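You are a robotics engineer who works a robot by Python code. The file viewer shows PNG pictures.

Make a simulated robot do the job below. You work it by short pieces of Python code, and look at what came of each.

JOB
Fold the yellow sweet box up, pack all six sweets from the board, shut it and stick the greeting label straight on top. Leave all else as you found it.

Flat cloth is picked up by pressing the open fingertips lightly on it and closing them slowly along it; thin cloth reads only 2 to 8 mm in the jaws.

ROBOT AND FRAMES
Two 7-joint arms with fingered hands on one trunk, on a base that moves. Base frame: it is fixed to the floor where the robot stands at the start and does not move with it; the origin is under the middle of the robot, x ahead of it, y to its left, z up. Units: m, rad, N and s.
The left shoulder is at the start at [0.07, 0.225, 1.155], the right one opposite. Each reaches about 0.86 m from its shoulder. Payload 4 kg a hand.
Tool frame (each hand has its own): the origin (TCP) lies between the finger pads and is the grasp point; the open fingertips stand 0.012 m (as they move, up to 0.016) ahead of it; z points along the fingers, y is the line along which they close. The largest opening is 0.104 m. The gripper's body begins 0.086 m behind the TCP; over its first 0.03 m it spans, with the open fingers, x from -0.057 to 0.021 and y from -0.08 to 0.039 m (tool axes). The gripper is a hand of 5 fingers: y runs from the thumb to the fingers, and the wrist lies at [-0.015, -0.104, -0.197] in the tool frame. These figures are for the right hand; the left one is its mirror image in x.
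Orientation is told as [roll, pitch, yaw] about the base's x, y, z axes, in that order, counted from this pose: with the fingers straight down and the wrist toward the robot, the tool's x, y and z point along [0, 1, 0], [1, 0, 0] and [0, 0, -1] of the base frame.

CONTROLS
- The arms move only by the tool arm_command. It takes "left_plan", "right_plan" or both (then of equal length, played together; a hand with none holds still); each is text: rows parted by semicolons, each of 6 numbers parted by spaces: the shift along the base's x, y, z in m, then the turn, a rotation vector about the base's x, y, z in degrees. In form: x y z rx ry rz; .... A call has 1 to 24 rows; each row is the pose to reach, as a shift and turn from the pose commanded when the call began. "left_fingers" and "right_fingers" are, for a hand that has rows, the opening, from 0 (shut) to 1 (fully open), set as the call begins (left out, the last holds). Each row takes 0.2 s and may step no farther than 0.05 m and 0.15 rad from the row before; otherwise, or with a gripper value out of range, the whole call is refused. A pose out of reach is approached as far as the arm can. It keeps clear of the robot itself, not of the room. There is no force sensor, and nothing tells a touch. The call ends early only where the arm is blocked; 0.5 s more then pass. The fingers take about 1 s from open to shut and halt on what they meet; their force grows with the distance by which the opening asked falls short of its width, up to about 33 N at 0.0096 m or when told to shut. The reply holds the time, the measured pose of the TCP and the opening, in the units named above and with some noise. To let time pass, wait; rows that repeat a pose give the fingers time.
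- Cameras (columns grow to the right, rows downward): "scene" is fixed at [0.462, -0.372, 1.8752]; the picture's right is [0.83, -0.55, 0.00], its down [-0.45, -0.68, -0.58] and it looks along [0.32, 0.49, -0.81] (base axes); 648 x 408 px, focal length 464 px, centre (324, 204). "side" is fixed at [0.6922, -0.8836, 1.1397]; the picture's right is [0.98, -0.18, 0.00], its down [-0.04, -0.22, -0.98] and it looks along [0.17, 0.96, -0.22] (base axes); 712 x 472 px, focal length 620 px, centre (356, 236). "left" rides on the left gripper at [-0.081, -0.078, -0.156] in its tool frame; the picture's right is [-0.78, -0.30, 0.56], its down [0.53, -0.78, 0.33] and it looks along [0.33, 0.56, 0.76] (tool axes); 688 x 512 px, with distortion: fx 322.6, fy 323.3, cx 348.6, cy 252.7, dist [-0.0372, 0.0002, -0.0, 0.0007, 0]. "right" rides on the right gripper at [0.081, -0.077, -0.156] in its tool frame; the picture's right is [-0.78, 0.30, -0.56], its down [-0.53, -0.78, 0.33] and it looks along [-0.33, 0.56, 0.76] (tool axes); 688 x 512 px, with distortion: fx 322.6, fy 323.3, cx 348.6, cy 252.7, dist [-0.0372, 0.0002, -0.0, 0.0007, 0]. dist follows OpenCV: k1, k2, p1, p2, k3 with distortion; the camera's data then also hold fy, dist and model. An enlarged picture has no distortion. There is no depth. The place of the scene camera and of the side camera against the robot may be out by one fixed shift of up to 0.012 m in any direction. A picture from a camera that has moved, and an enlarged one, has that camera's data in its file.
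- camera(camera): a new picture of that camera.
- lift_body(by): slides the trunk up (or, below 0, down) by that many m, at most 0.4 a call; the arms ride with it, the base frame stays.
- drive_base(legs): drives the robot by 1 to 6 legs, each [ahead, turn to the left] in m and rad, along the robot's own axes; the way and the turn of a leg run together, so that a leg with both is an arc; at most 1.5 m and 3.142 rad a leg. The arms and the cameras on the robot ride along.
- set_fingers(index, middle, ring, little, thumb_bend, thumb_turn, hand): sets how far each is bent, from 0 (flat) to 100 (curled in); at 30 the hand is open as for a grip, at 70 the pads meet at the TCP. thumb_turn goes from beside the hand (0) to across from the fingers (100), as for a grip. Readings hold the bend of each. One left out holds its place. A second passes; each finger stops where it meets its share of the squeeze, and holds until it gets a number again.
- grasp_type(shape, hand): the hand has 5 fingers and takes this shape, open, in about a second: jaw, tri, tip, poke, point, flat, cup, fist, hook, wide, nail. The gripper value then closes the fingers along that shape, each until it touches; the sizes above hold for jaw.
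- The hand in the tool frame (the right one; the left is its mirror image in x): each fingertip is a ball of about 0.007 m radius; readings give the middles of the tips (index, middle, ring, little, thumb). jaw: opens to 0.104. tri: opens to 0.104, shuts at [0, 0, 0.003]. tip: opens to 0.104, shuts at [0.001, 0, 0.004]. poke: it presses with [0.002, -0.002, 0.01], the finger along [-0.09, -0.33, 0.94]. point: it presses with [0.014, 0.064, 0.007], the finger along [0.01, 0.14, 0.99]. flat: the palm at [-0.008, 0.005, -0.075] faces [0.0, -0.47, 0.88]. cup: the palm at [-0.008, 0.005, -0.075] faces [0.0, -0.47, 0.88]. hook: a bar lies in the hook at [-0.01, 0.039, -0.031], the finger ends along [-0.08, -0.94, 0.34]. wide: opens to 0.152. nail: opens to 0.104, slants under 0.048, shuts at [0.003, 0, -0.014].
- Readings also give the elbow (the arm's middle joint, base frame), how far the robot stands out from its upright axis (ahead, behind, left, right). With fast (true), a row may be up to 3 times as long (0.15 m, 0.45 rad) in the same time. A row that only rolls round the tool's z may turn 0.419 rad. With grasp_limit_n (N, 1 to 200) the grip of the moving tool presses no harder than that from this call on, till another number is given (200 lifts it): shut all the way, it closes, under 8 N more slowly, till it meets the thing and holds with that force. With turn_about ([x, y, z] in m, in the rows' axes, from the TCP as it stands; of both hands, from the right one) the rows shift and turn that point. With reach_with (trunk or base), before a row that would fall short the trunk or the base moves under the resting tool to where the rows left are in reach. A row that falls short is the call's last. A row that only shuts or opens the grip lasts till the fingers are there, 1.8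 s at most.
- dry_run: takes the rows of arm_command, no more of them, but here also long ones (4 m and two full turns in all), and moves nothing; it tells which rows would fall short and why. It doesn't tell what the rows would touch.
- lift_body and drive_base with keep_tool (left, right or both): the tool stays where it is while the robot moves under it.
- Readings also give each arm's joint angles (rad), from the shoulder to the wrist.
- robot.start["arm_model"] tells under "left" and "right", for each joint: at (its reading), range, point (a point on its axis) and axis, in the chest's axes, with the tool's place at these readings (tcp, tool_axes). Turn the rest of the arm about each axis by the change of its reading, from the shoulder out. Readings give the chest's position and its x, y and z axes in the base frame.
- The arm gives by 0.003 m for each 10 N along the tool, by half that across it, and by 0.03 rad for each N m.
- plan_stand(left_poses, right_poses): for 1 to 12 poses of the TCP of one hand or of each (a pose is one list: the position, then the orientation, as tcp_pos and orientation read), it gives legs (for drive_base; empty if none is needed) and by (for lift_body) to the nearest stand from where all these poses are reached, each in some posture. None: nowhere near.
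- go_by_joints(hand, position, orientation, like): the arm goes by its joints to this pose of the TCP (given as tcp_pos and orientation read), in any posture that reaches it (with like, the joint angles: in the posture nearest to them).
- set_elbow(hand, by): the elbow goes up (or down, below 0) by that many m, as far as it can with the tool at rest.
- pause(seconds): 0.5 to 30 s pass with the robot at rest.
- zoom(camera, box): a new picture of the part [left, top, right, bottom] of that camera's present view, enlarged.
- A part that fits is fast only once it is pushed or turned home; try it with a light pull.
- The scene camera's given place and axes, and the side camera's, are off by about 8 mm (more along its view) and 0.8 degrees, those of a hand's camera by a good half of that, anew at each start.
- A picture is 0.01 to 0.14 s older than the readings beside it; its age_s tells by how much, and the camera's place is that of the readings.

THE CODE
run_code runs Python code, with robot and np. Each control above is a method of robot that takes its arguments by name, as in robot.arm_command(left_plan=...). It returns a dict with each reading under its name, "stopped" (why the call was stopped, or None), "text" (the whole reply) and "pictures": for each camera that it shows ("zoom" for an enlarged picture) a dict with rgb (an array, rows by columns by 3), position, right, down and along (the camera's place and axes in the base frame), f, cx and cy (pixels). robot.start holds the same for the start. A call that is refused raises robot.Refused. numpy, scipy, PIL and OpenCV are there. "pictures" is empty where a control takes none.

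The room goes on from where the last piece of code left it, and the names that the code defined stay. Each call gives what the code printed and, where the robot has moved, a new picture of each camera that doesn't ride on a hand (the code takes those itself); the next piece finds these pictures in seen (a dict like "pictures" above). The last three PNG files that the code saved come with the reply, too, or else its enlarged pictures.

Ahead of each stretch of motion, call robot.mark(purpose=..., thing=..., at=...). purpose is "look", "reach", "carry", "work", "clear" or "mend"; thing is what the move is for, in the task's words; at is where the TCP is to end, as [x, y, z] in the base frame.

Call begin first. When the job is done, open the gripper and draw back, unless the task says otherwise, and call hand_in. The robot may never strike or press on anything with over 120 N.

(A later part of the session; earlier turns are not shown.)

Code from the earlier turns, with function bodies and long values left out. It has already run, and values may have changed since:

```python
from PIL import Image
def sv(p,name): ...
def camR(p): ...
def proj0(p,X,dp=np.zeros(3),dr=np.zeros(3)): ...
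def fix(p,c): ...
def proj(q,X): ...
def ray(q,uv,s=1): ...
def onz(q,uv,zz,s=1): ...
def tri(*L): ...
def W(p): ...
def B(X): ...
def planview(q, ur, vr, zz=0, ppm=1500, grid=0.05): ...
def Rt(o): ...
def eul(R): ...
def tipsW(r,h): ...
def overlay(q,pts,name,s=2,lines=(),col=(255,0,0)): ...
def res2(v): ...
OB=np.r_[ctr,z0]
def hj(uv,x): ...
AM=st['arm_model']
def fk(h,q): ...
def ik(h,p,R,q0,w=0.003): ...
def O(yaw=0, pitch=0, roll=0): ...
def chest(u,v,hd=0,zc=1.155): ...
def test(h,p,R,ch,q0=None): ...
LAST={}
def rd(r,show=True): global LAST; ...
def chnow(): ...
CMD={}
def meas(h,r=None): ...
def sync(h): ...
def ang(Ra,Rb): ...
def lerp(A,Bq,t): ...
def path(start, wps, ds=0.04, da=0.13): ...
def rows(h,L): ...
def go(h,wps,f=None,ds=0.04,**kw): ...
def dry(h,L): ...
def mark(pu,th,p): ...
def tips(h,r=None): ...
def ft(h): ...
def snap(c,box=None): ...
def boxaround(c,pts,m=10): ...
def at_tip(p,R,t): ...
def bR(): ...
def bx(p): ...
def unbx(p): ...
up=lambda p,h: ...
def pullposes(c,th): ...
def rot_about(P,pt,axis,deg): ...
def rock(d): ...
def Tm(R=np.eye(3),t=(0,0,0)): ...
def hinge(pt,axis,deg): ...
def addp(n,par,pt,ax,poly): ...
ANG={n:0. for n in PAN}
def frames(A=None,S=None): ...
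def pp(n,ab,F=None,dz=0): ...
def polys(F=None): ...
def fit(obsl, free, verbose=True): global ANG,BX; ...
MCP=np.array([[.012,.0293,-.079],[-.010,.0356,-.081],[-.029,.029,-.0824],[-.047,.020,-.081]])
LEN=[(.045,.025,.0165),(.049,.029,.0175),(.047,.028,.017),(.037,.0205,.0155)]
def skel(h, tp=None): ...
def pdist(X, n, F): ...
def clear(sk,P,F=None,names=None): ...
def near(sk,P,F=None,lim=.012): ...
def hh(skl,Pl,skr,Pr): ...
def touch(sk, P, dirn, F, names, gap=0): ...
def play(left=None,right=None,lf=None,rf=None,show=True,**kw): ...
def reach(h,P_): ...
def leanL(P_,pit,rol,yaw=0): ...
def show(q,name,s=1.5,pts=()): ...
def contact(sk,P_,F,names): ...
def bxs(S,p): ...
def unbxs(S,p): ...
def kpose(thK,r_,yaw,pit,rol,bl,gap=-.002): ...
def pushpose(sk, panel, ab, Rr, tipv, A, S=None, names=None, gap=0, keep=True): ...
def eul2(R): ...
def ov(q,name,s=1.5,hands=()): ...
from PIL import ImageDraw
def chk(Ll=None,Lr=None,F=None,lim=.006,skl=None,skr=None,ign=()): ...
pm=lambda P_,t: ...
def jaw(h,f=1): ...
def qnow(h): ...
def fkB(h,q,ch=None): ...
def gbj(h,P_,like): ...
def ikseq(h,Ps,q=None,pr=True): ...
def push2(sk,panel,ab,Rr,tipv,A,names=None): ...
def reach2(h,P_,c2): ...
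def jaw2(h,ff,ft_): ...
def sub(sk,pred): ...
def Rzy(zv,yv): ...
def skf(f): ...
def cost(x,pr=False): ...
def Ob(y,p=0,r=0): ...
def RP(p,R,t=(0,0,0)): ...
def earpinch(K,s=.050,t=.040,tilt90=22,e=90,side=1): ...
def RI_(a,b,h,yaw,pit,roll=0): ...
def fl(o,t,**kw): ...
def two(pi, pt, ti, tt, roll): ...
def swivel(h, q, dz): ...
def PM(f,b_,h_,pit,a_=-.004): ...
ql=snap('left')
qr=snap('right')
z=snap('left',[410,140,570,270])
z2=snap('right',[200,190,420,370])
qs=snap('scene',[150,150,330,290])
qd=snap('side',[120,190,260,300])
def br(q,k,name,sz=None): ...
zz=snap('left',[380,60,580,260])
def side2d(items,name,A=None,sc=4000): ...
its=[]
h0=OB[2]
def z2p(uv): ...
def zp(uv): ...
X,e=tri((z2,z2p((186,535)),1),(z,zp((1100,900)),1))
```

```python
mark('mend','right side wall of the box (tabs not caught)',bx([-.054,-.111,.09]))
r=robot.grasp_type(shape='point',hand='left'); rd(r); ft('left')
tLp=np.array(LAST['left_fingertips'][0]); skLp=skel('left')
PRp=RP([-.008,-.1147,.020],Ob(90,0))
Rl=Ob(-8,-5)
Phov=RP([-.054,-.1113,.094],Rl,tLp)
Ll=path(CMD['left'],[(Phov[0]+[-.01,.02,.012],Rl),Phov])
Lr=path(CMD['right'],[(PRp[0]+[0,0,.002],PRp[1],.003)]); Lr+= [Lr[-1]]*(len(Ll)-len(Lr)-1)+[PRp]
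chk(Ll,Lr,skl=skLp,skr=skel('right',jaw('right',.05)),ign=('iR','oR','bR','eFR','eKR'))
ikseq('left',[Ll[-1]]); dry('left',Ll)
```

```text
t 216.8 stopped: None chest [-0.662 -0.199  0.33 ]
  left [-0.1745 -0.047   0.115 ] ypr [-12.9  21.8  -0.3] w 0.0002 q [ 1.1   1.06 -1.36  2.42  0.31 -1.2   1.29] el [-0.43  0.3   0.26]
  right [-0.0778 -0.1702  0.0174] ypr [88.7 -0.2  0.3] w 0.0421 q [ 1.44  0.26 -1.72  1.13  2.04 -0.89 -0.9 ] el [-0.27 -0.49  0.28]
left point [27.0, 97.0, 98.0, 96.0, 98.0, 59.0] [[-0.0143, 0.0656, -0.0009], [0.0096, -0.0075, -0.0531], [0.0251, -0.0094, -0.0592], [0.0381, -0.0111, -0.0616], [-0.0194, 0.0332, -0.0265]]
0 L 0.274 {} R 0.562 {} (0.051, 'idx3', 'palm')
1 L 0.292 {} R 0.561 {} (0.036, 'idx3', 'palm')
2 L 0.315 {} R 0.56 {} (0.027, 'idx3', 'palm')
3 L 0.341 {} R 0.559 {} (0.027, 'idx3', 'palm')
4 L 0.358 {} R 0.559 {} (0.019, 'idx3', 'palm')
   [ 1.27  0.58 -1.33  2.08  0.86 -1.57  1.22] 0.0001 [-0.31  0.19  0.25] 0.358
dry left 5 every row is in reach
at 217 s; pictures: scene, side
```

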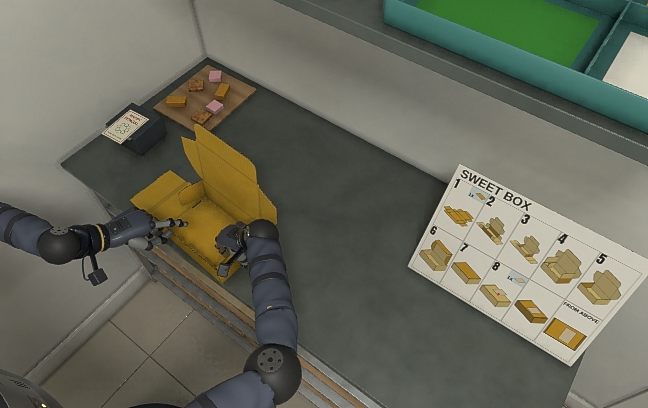

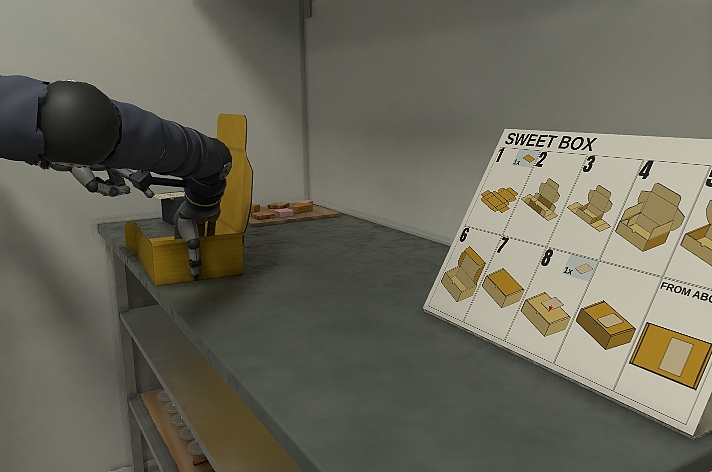

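```python
print(np.round(AM['left']['range'],2).tolist())
skRs=skel('right',jaw('right',.05))
for y,p in [(-8,-5),(-8,-12),(-20,-8),(-20,-14),(-35,-10),(-35,-18)]:
    P_=RP([-.054,-.1113,.080],Ob(y,p),tLp); print(y,p,hh(skLp,P_,skRs,PRp),near(skLp,P_)); ikseq('left',[P_]); dry('left',[P_])
```

```text
[[-1.15, 2.97], [-0.4, 2.57], [-2.57, 2.57], [0.03, 2.51], [-2.86, 2.86], [-2.01, 2.01], [-3.0, 3.0]]
-8 -5 (0.021, 'idx2', 'palm') {'eFR': (0.006, 'idx3'), 'oR': (0.0047, 'idx3'), 'bR': (-0.0013, 'idx3'), 'iR': (-0.0013, 'idx3')}
   [ 1.25  0.58 -1.35  2.08  0.82 -1.55  1.22] 0.0001 [-0.32  0.19  0.24] 0.359
dry left 1 every row is in reach
-8 -12 (0.019, 'idx2', 'palm') {'eFR': (0.006, 'idx3'), 'oR': (0.0047, 'idx3'), 'bR': (-0.0013, 'idx3'), 'iR': (-0.0013, 'idx3')}
   [ 1.28  0.54 -1.31  1.99  0.98 -1.6   1.15] 0.0001 [-0.31  0.18  0.25] 0.384
dry left 1 every row is in reach
-20 -8 (0.02, 'idx2', 'palm') {'eFR': (0.006, 'idx3'), 'oR': (0.0047, 'idx3'), 'bR': (-0.0013, 'idx3'), 'iR': (-0.0013, 'idx3')}
   [ 1.27  0.64 -1.33  2.02  0.97 -1.42  0.94] 0.0001 [-0.32  0.2   0.25] 0.374
dry left 1 every row is in reach
-20 -14 (0.017, 'idx2', 'palm') {'eFR': (0.006, 'idx3'), 'oR': (0.0047, 'idx3'), 'bR': (-0.0013, 'idx3'), 'iR': (-0.0013, 'idx3')}
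   [ 1.29  0.58 -1.3   1.94  1.08 -1.51  0.88] 0.0001 [-0.31  0.19  0.26] 0.397
dry left 1 every row is in reach
-35 -10 (0.018, 'idx2', 'palm') {'eFR': (0.006, 'idx3'), 'oR': (0.0047, 'idx3'), 'bR': (-0.0013, 'idx3'), 'iR': (-0.0013, 'idx3')}
   [ 1.27  0.67 -1.29  1.93  1.13 -1.33  0.56] 0.0001 [-0.33  0.21  0.26] 0.398
dry left 1 every row is in reach
-35 -18 (0.015, 'idx2', 'palm') {'eFR': (0.006, 'idx3'), 'oR': (0.0047, 'idx3'), 'bR': (-0.0013, 'idx3'), 'iR': (-0.0013, 'idx3')}
   [ 1.29  0.57 -1.25  1.81  1.22 -1.49  0.51] 0.0001 [-0.31  0.19  0.26] 0.426
dry left 1 every row is in reach
at 217 s; pictures: scene, side
```

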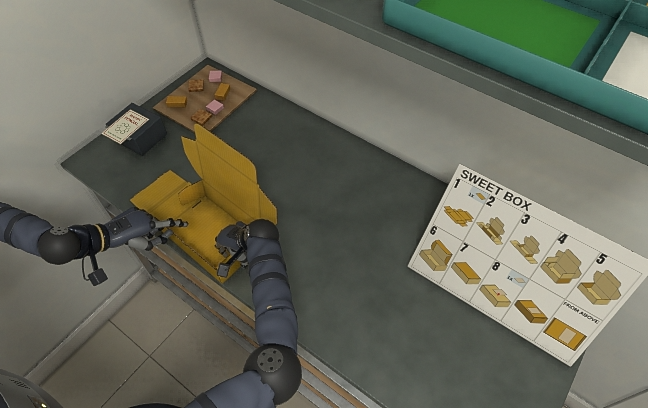

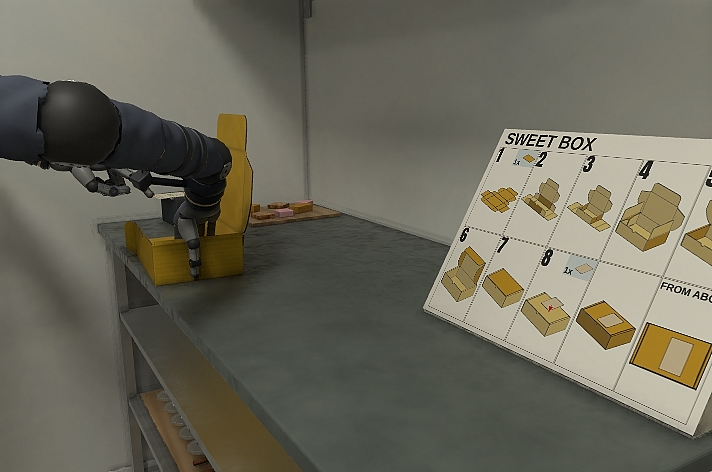

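```python
PRp=RP([-.008,-.1147,.020],Ob(90,0))
Lr=path(CMD['right'],[(PRp[0]+[0,0,.002],PRp[1],.003)]); Lr+= [Lr[-1]]*2+[PRp]
mark('mend','right side wall of the box (tabs not caught)',PRp[0])
r=play(right=Lr,rf=0,grasp_limit_n=7); print(unbx(tips('right')).round(4))
Rl=Ob(-3,-18)
Phov=RP([-.054,-.1113,.092],Rl,tLp)
Ll=path(CMD['left'],[(Phov[0]+[-.012,.02,.012],Rl),Phov])
chk(Ll,None,skl=skLp,skr=skel('right'))
mark('mend','top of the right side wall',Phov[0])
r=play(left=Ll); print(unbx(tips('left')).round(4)); print(unbx(tips('right')).round(4))
ql=snap('left'); qr=snap('right'); qd=snap('side',[120,190,260,300])
br(ql,1.6,'a.png',(1376,1024)); br(qr,1.6,'b.png',(1376,1024)); br(qd,1.6,'c.png',(1424,944))
```

```text
t 218.8 stopped: None chest [-0.661 -0.199  0.33 ]
  left [-0.1743 -0.047   0.1149] ypr [-12.9  21.8  -0.2] w 0.0002 q [ 1.1   1.06 -1.36  2.42  0.31 -1.2   1.29] el [-0.43  0.3   0.26]
  right [-0.0737 -0.1799  0.0192] ypr [86.8 -0.1  0.3] w 0.0232 q [ 1.44  0.29 -1.72  1.15  2.03 -0.88 -0.87] el [-0.27 -0.5   0.28]
  err right [-0.0007 -0.0013 -0.0008] [-0.1  0.3  0.1]
[[-0.0148 -0.1006  0.0159]
 [ 0.0008 -0.0991  0.0158]
 [ 0.0187 -0.0974  0.0186]
 [ 0.0327 -0.0988  0.0312]
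 [-0.0096 -0.13    0.018 ]]
0 L 0.273 {} R 0.559  (0.063, 'idx3', 'palm')
1 L 0.29 {} R 0.559  (0.05, 'idx3', 'palm')
2 L 0.311 {} R 0.559  (0.039, 'idx3', 'palm')
3 L 0.335 {} R 0.559  (0.031, 'idx3', 'palm')
4 L 0.361 {} R 0.559  (0.027, 'idx3', 'palm')
5 L 0.388 {} R 0.559  (0.029, 'idx3', 'palm')
6 L 0.407 {} R 0.559  (0.016, 'idx2', 'palm')
t 220.7 stopped: None chest [-0.662 -0.199  0.332]
  left [-0.1788 -0.1536  0.1078] ypr [ -5.9 -18.4  -0.1] w 0.0002 q [ 1.34  0.48 -1.3   1.88  1.11 -1.67  1.21] el [-0.3   0.16  0.27]
  right [-0.0736 -0.1799  0.0189] ypr [86.8 -0.1  0.3] w 0.0194 q [ 1.44  0.29 -1.72  1.15  2.02 -0.88 -0.87] el [-0.27 -0.5   0.29]
  err left [ 0.0007 -0.0021 -0.0036] [-0.   0.4  0.4]
[[-0.0568 -0.1128  0.0887]
 [-0.1024 -0.0866  0.1636]
 [-0.103  -0.0717  0.1711]
 [-0.1017 -0.0596  0.1746]
 [-0.0786 -0.1154  0.1244]]
[[-0.0141 -0.1021  0.0157]
 [ 0.0014 -0.1018  0.0149]
 [ 0.0188 -0.0973  0.0183]
 [ 0.0351 -0.1019  0.0308]
 [-0.0096 -0.1277  0.0175]]
at 221 s; pictures: scene, side, a.png, b.png, c.png
```

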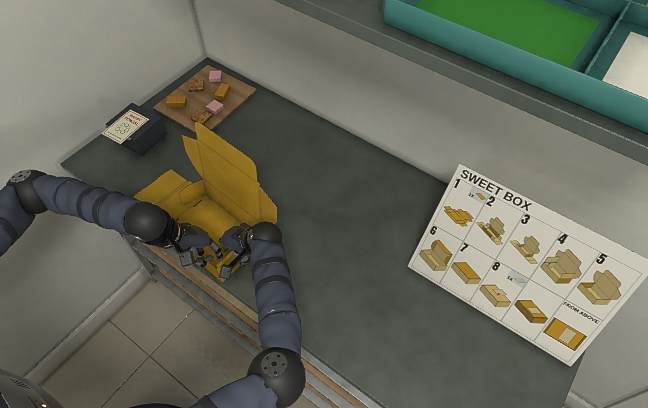

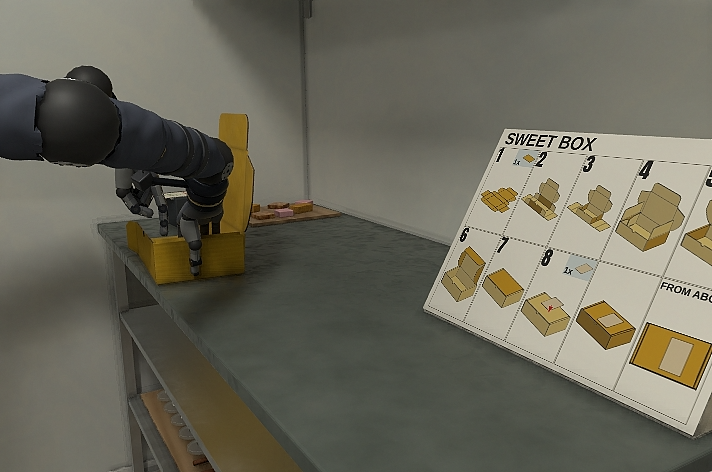

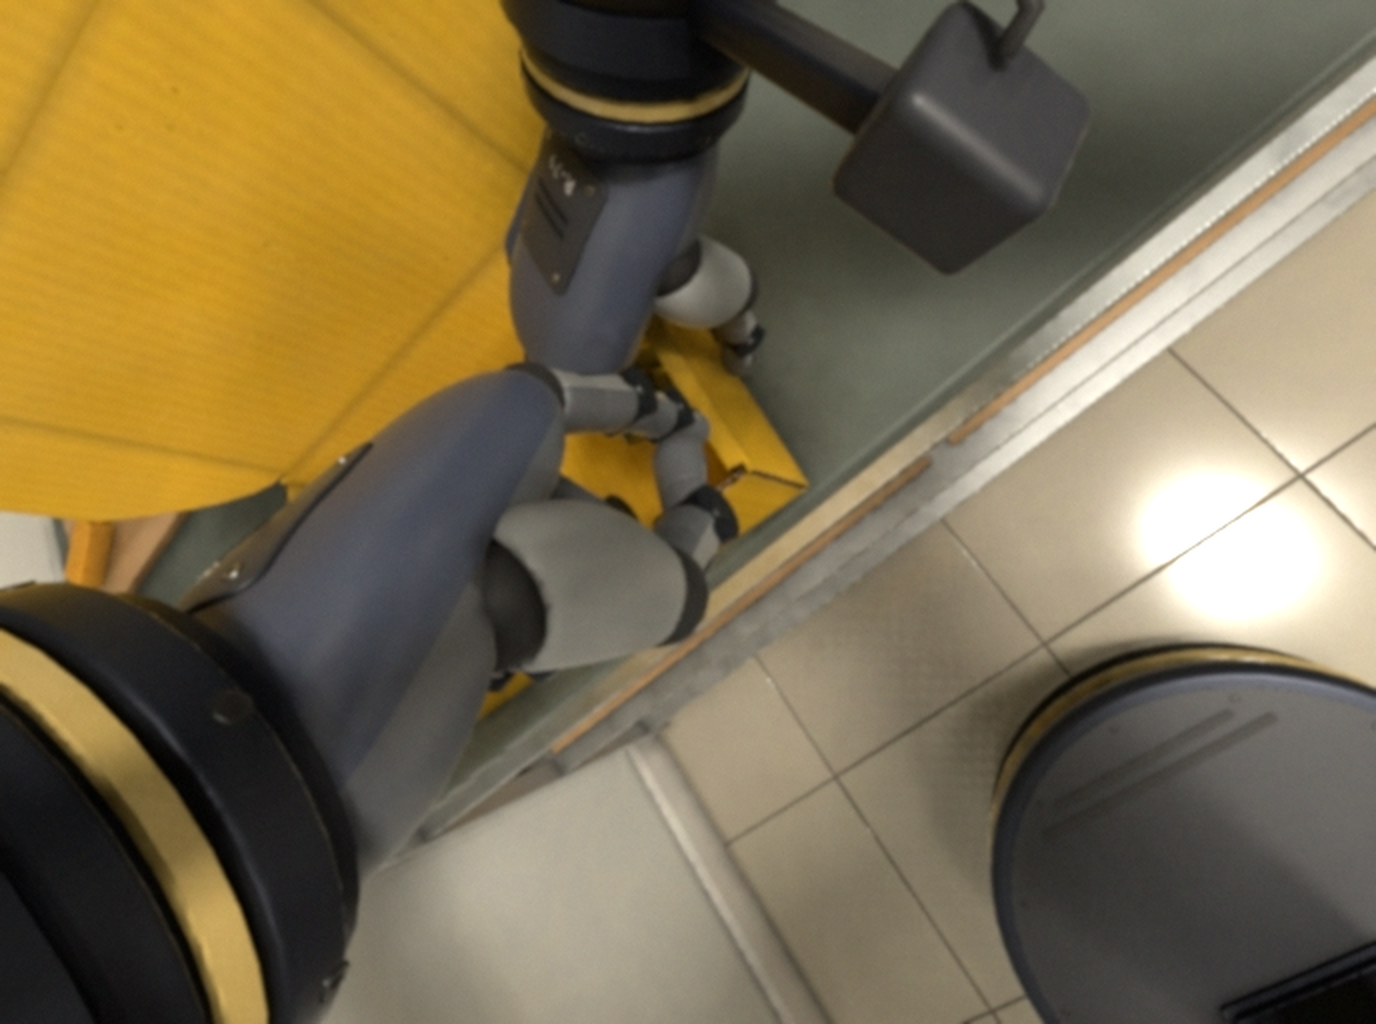

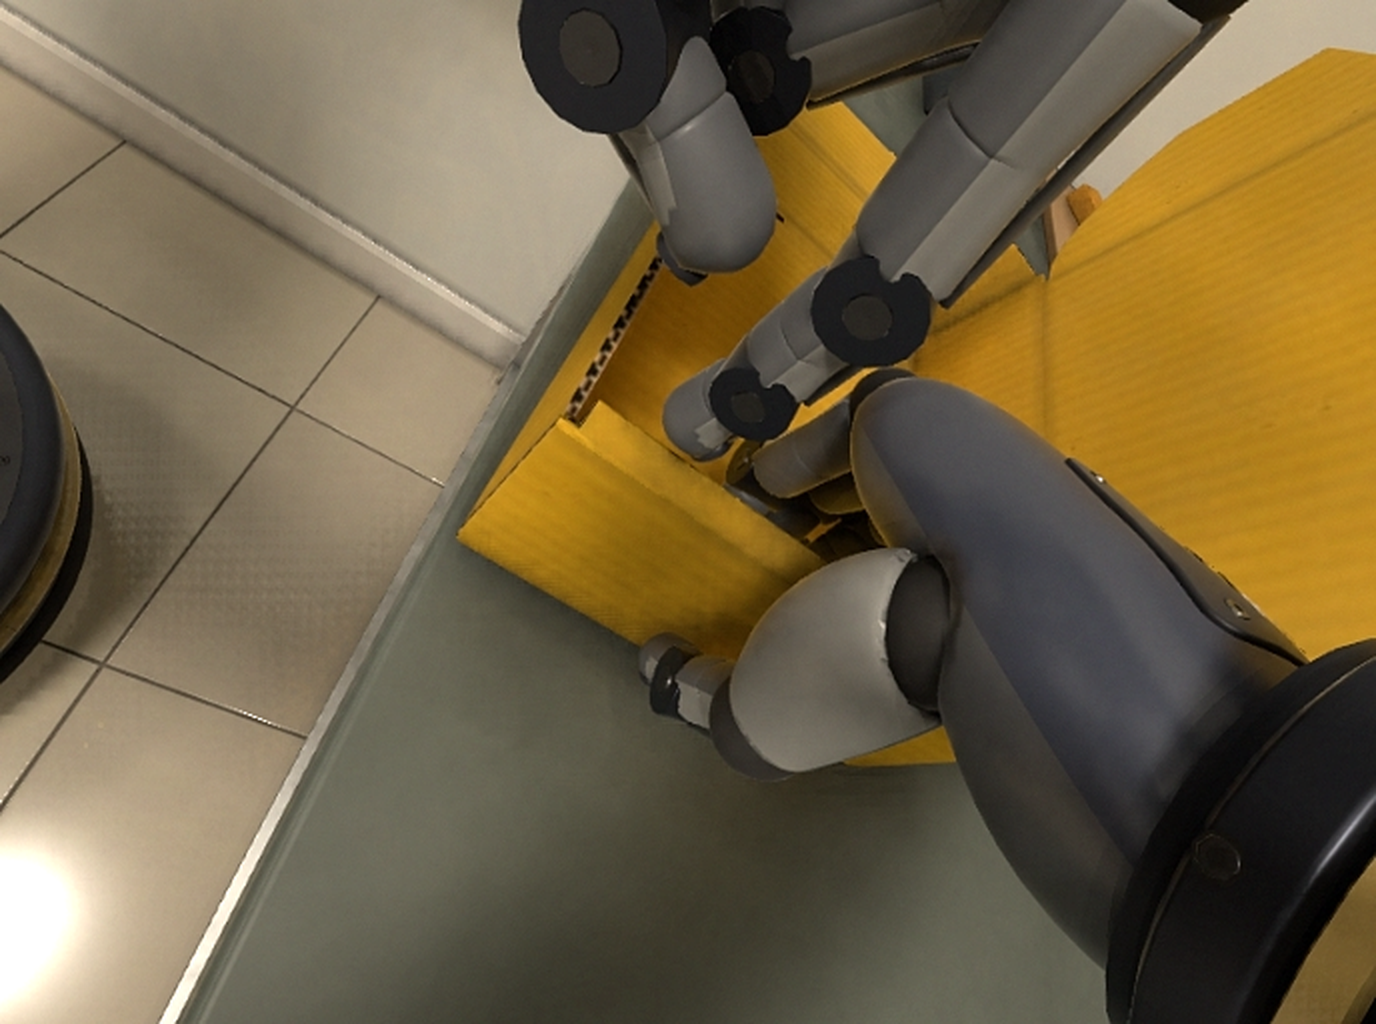

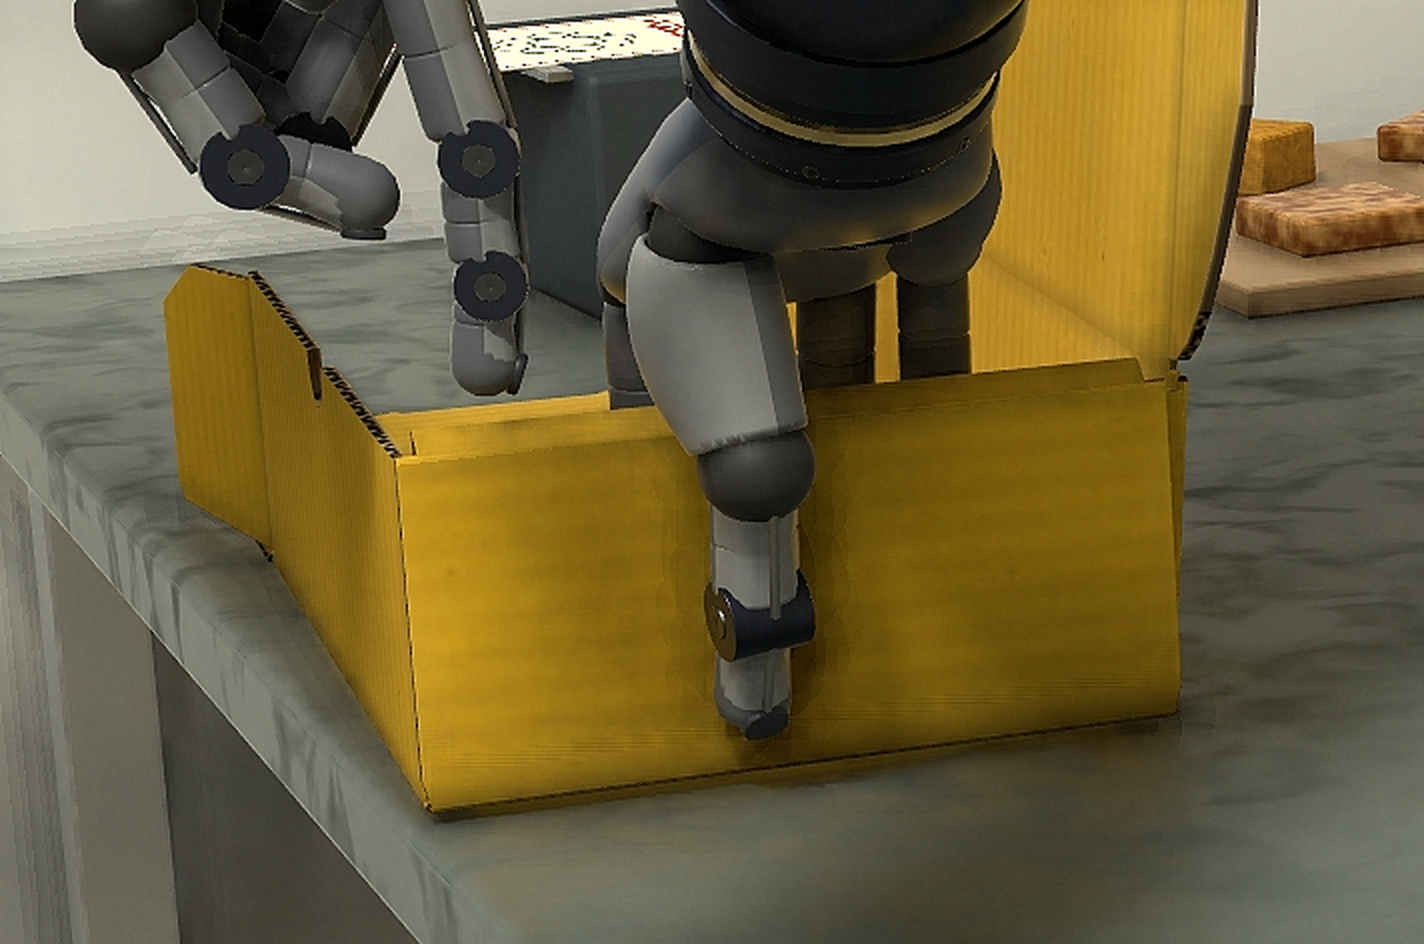

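```python
zl=snap('left',[310,160,430,260]); zr=snap('right',[220,180,400,310]); br(zl,1.6,'a.png',(1376,1020)); br(zr,1.6,'b.png',(1376,1020)); print(zl['rgb'].shape,zr['rgb'].shape)
```

```text
(510, 688, 3) (510, 688, 3)
at 221 s; pictures: a.png, b.png
```

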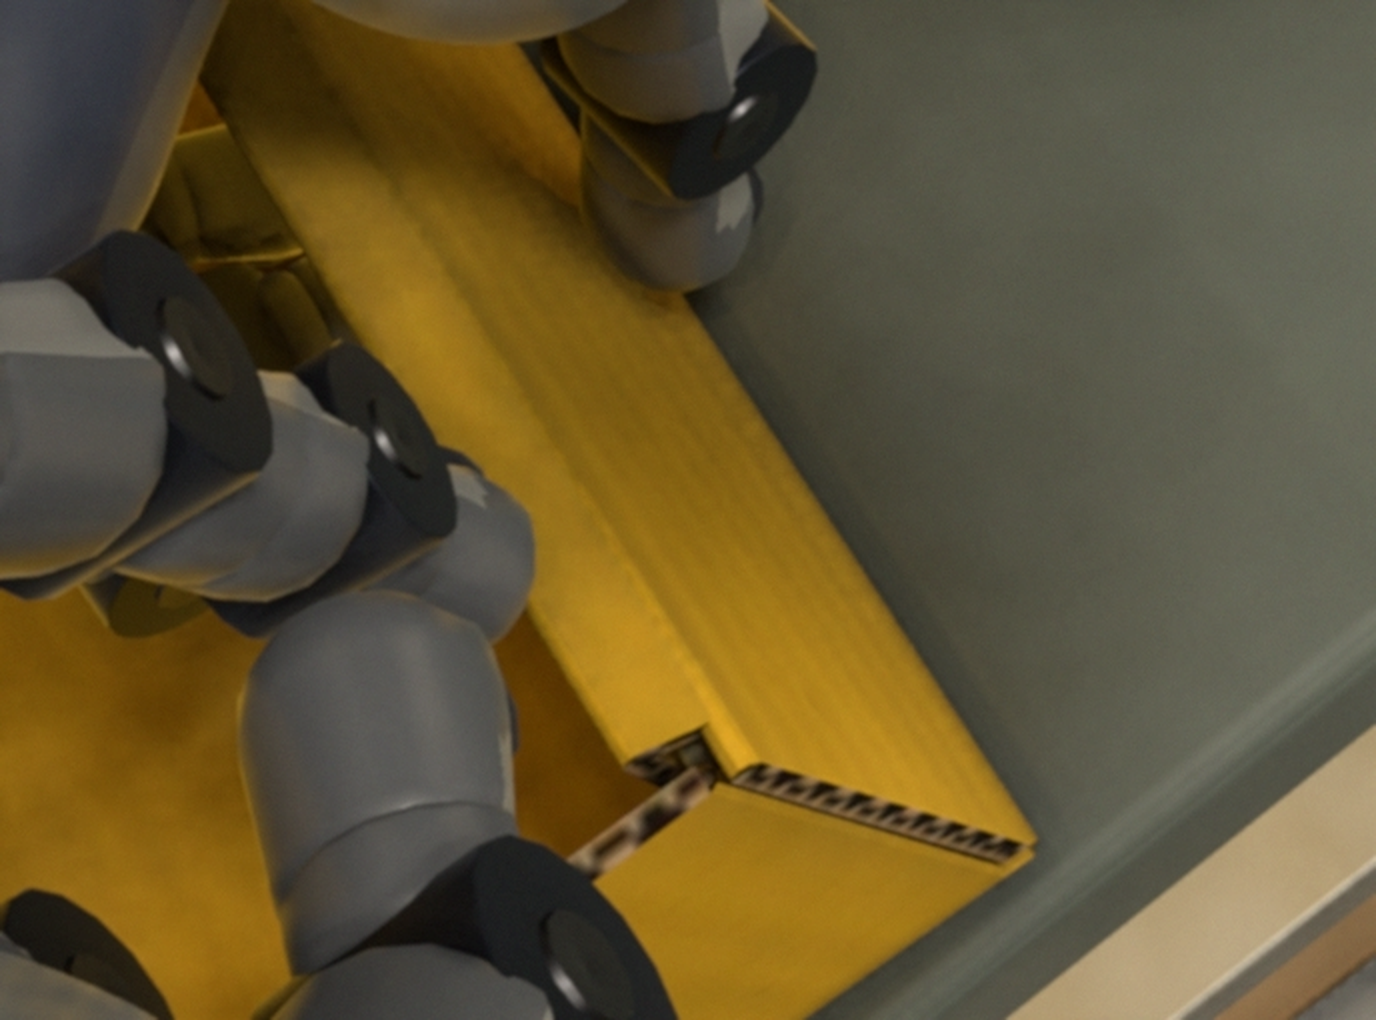

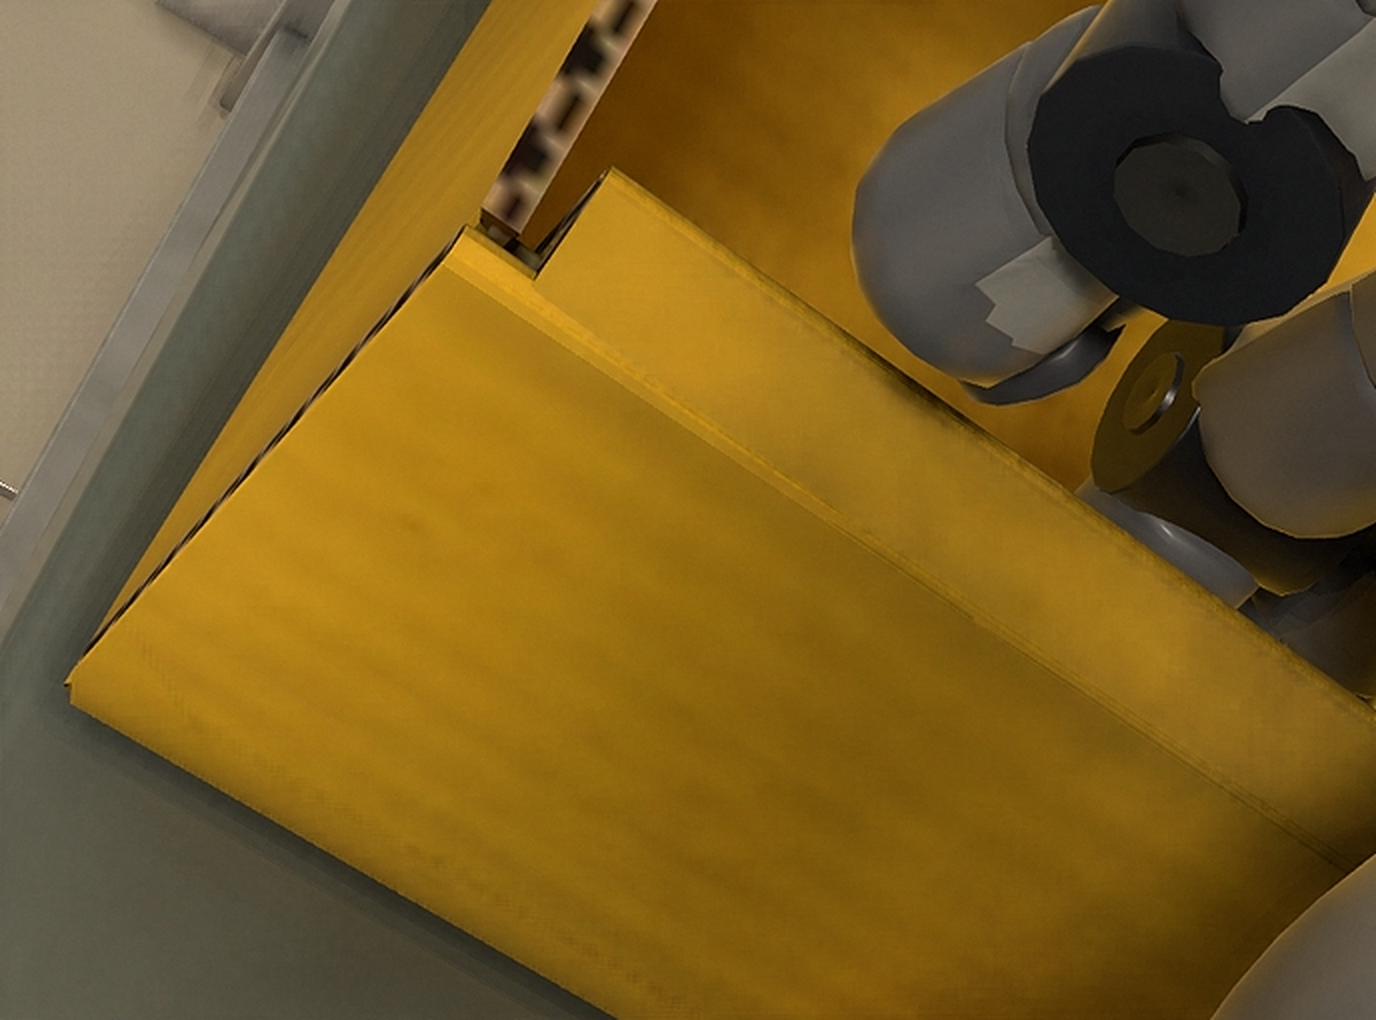

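```python
for nm,a_,b_ in [('ridge',(624,765),(607,168)),('strip outer',(705,725),(537,278)),('outer top outer',(752,765),(443,262)),('outer top inner',(733,778),(465,226)),('bottom',(1035,843),(68,685)),('L tip',(452,570),(965,270))]:
    X,e=tri((zl,a_,2),(zr,b_,2)); print(nm,unbx(B(X)).round(4),e)
X,e=tri((zl,(624,765),2),(zr,(607,168),2))
print(unbx(B(onz(zr,(1376,706),X[2],2))).round(4),unbx(B(onz(zl,(200,75),X[2],2))).round(4))
print(unbx(tips('left')[0]).round(4))
```

```text
ridge [-0.0703 -0.1118  0.072 ] [0.0008 0.0008]
strip outer [-0.0702 -0.1174  0.0681] [0.0007 0.0007]
outer top outer [-0.0743 -0.1184  0.0663] [0.001 0.001]
outer top inner [-0.0746 -0.1171  0.0679] [0.0008 0.0008]
bottom [-0.0743 -0.1204 -0.0021] [0.0012 0.0012]
L tip [-0.0535 -0.1108  0.0805] [0.0003 0.0003]
[-0.0163 -0.112   0.072 ] [-0.0037 -0.1118  0.072 ]
[-0.0568 -0.1128  0.0887]
at 221 s; pictures: none, as the robot has not moved
```

```python
for hh_ in (.074,.076,.078):
    print(hh_,unbx(B(onz(zr,(607,168),h0+hh_,2))).round(4),unbx(B(onz(zl,(624,765),h0+hh_,2))).round(4),unbx(B(onz(qd,(413,431),h0+hh_,2))).round(4))
for q,uv in ((zr,(68,690)),(zl,(1035,850))): print('bottom',unbx(B(onz(q,uv,h0-.001,2))).round(4))
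T=W(tips('left')[0]); print(proj(zr,T)*2,proj(zl,T)*2,proj(qd,T)*2)
print(proj(qd,W(bx([[-.072,-.1135,.076],[-.076,-.119,.0715],[-.076,-.119,-.001]])))*2)
X,e=tri((qd,(413,431),2),(zr,(607,168),2),(zl,(624,765),2)); print(unbx(B(X)).round(4),e)
X,e=tri((qd,(484,362),2),(zr,(965,270),2),(zl,(452,570),2)); print(unbx(B(X)).round(4),e)
```

```text
0.074 [-0.0714 -0.1139  0.074 ] [-0.0702 -0.112   0.074 ] [-0.0699 -0.102   0.074 ]
0.076 [-0.0717 -0.1155  0.076 ] [-0.0709 -0.1126  0.076 ] [-0.0711 -0.1112  0.076 ]
0.078 [-0.072  -0.1171  0.078 ] [-0.0716 -0.1131  0.078 ] [-0.0724 -0.1205  0.078 ]
bottom [-0.0751 -0.1221 -0.001 ]
bottom [-0.0742 -0.1195 -0.001 ]
[[999.5201 191.6656]] [[448.7967 572.9574]] [[484.4597 362.8697]]
[[410.7947 434.2113]
 [395.9483 464.1903]
 [426.0195 817.2575]]
[-0.0714 -0.1137  0.076 ] [0.0006 0.0014 0.0011]
[-0.0566 -0.1146  0.0881] [0.0011 0.0023 0.0016]
at 221 s; pictures: none, as the robot has not moved
```

```python
P0=CMD['left']; P1=(P0[0]+np.array([0,.0008,-.024]),P0[1])
Ll=path(P0,[(P0[0]+[0,.0008,-.008],None,.008),(P1[0],None,.004)])+[P1]
R1=(CMD['right'][0]+[0,0,-.005],CMD['right'][1])
Lr=path(CMD['right'],[(R1[0],None,.0017)])
mark('work','top of the right side wall',P1[0])
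r=play(left=Ll,right=Lr); print(r['text'][:300]); print(unbx(tips('left')[0]).round(4)); ft('left'); print(unbx(tips('right')).round(4))
zr=snap('right',[220,180,400,310]); qd=snap('side',[120,190,260,300]); zl=snap('left',[310,160,430,260])
br(zl,1.6,'a.png',(1032,765)); br(zr,1.6,'b.png',(1032,765)); br(qd,1.6,'c.png',(1424,944))
```

```text
t 222.6 stopped: None chest [-0.664 -0.2    0.331]
  left [-0.1766 -0.1531  0.0951] ypr [ -5.9 -15.5  -0.9] w 0.096 q [ 1.3   0.5  -1.32  1.92  1.03 -1.63  1.23] el [-0.3   0.17  0.26]
  right [-0.0767 -0.1792  0.0172] ypr [86.9 -0.2  0.2] w 0.0154 q [ 1.43  0.29 -1.72  1.14  2.02 -0.88 -0.88] el [-0.27 -0.5   0.28]
  err left [ 0.0029 -0.0023  0.0077] [-1.1 -2.4  0.6]
  err right [-0.0037 -0.0006  0.0022] [-0.2  0.2  0.2]
clock: 222.6
left_tcp_pos: [0.4888, 0.2019, 0.9187]
left_orientation: [-0.015, 0.271, 0.236]
left_gripper_width: 0.096
left_shape: point
left_bend: [30.0, 100.0, 100.0, 100.0, 98.0, 87.0]
left_fingertips: [[-0.0129, 0.0612, -0.0001], [0.0097, -0.006, -0.0568], [0.0246, -0.0096, -0.0636], [0.0367, -0
[-0.0545 -0.1107  0.079 ]
left point [30.0, 100.0, 100.0, 100.0, 98.0, 87.0] [[-0.0129, 0.0612, -0.0001], [0.0097, -0.006, -0.0568], [0.0246, -0.0096, -0.0636], [0.0367, -0.01, -0.0671], [-0.0179, 0.0301, -0.0275]]
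[[-0.0181 -0.1036  0.014 ]
 [-0.0005 -0.1032  0.0145]
 [ 0.0157 -0.0968  0.0166]
 [ 0.0312 -0.1034  0.0287]
 [-0.0116 -0.1274  0.015 ]]
at 223 s; pictures: scene, side, a.png, b.png, c.png
```

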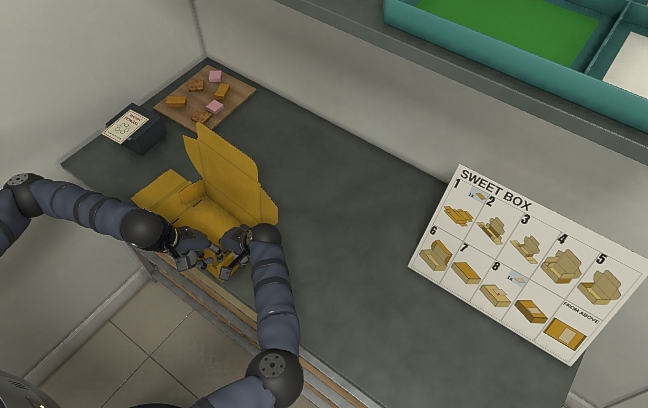

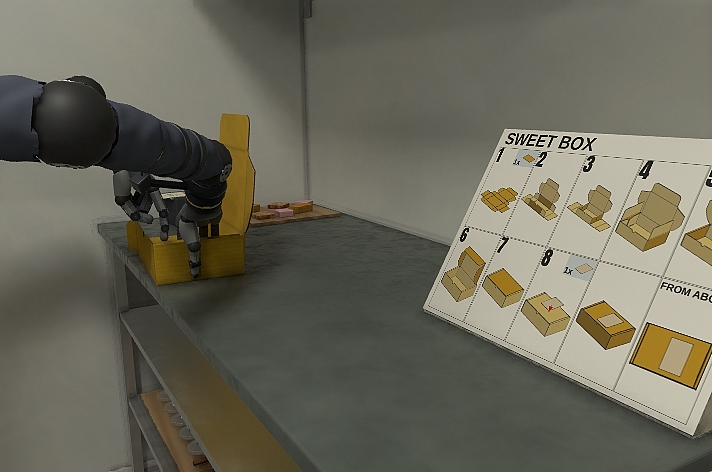

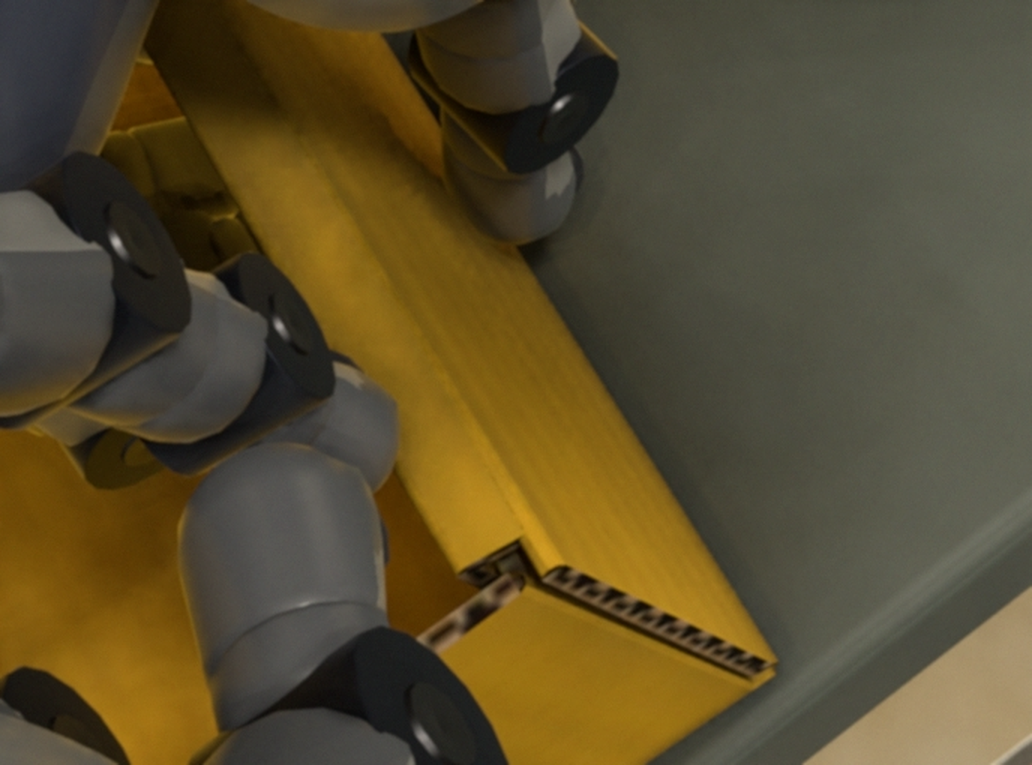

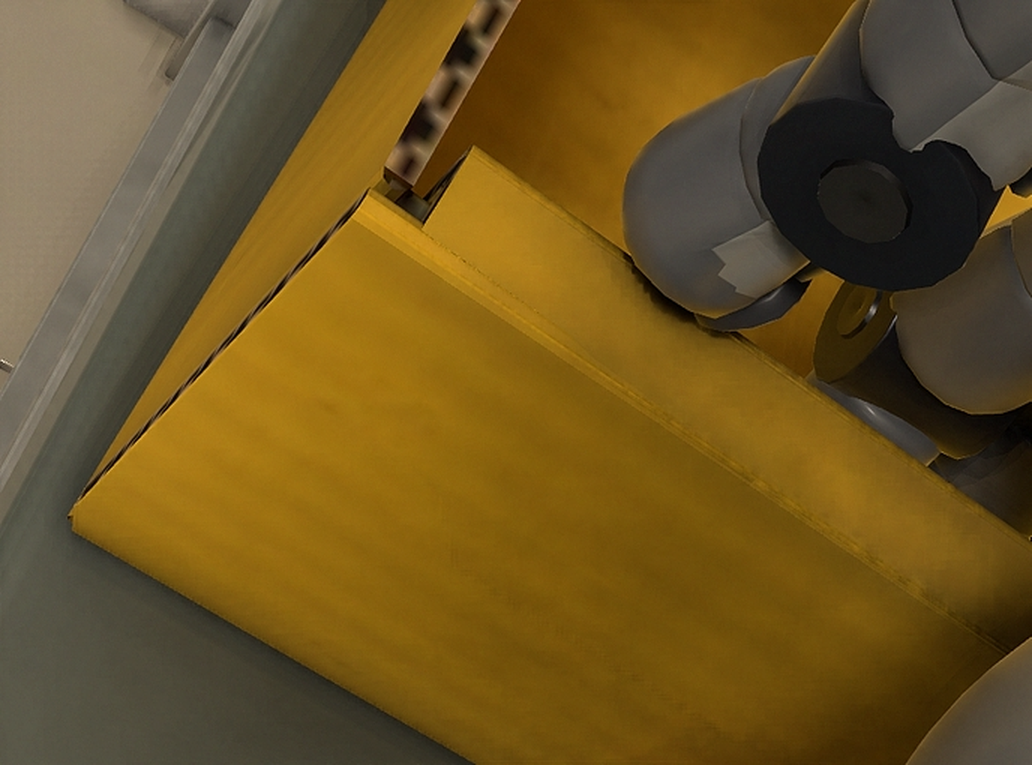

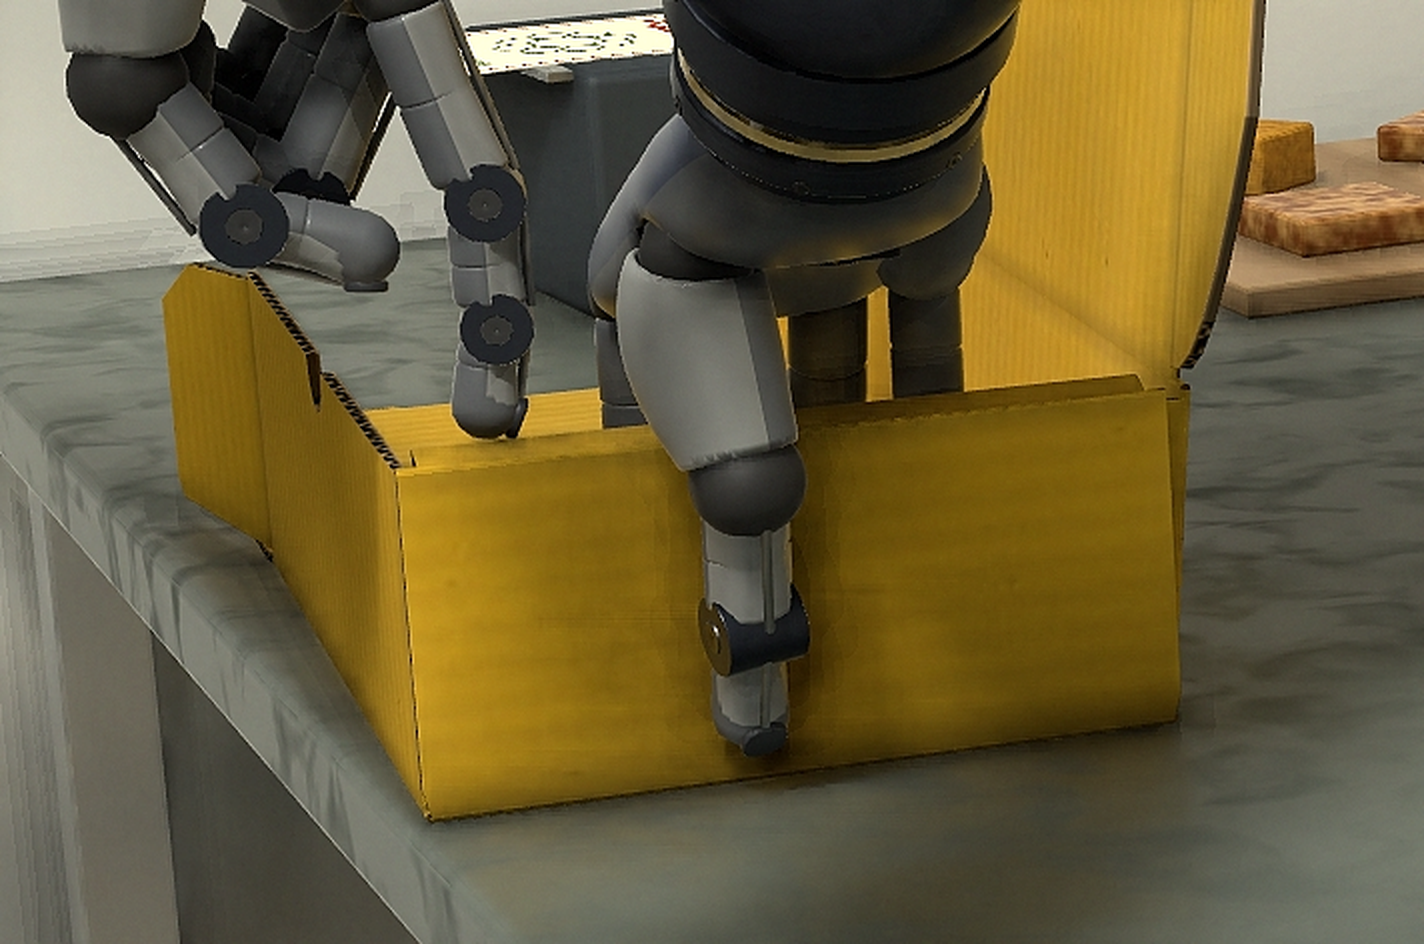

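```python
P0=CMD['left']; P1=(P0[0]+np.array([0,-.0012,-.011]),P0[1])
Ll=path(P0,[(P1[0],None,.004)])+[P1]
R1=(CMD['right'][0]+[0,0,-.002],CMD['right'][1])
mark('work','top of the right side wall',P1[0])
r=play(left=Ll,right=path(CMD['right'],[(R1[0],None,.001)])); print(unbx(tips('left')[0]).round(4)); ft('left'); print(unbx(tips('right')).round(4))
zr=snap('right',[220,180,400,310]); qd=snap('side',[120,190,260,300]); zl=snap('left',[310,160,430,260])
br(zl,1.6,'a.png',(1032,765)); br(zr,1.6,'b.png',(1032,765)); br(qd,1.6,'c.png',(1424,944))
```

```text
t 223.9 stopped: None chest [-0.666 -0.2    0.332]
  left [-0.1793 -0.1566  0.0915] ypr [ -7.  -13.9  -2. ] w 0.0003 q [ 1.28  0.51 -1.32  1.93  1.   -1.6   1.23] el [-0.3   0.17  0.25]
  right [-0.0772 -0.1818  0.0166] ypr [86.7 -0.3  0. ] w 0.0115 q [ 1.43  0.29 -1.72  1.14  2.02 -0.87 -0.88] el [-0.28 -0.5   0.28]
  err left [ 0.0001 -0.0047  0.0151] [-2.4 -3.9 -0.1]
  err right [-0.0043 -0.0032  0.0036] [-0.3  0.  -0.1]
[-0.055  -0.1224  0.0765]
left point [28.0, 100.0, 100.0, 100.0, 98.0, 87.0] [[-0.0196, 0.0636, 0.0004], [0.0097, -0.006, -0.0568], [0.0246, -0.0096, -0.0636], [0.0367, -0.01, -0.0671], [-0.0179, 0.0301, -0.0275]]
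[[-0.0167 -0.1084  0.0125]
 [-0.001  -0.1077  0.0148]
 [ 0.0153 -0.0995  0.0161]
 [ 0.0299 -0.1082  0.0279]
 [-0.0112 -0.1316  0.014 ]]
at 224 s; pictures: scene, side, a.png, b.png, c.png
```

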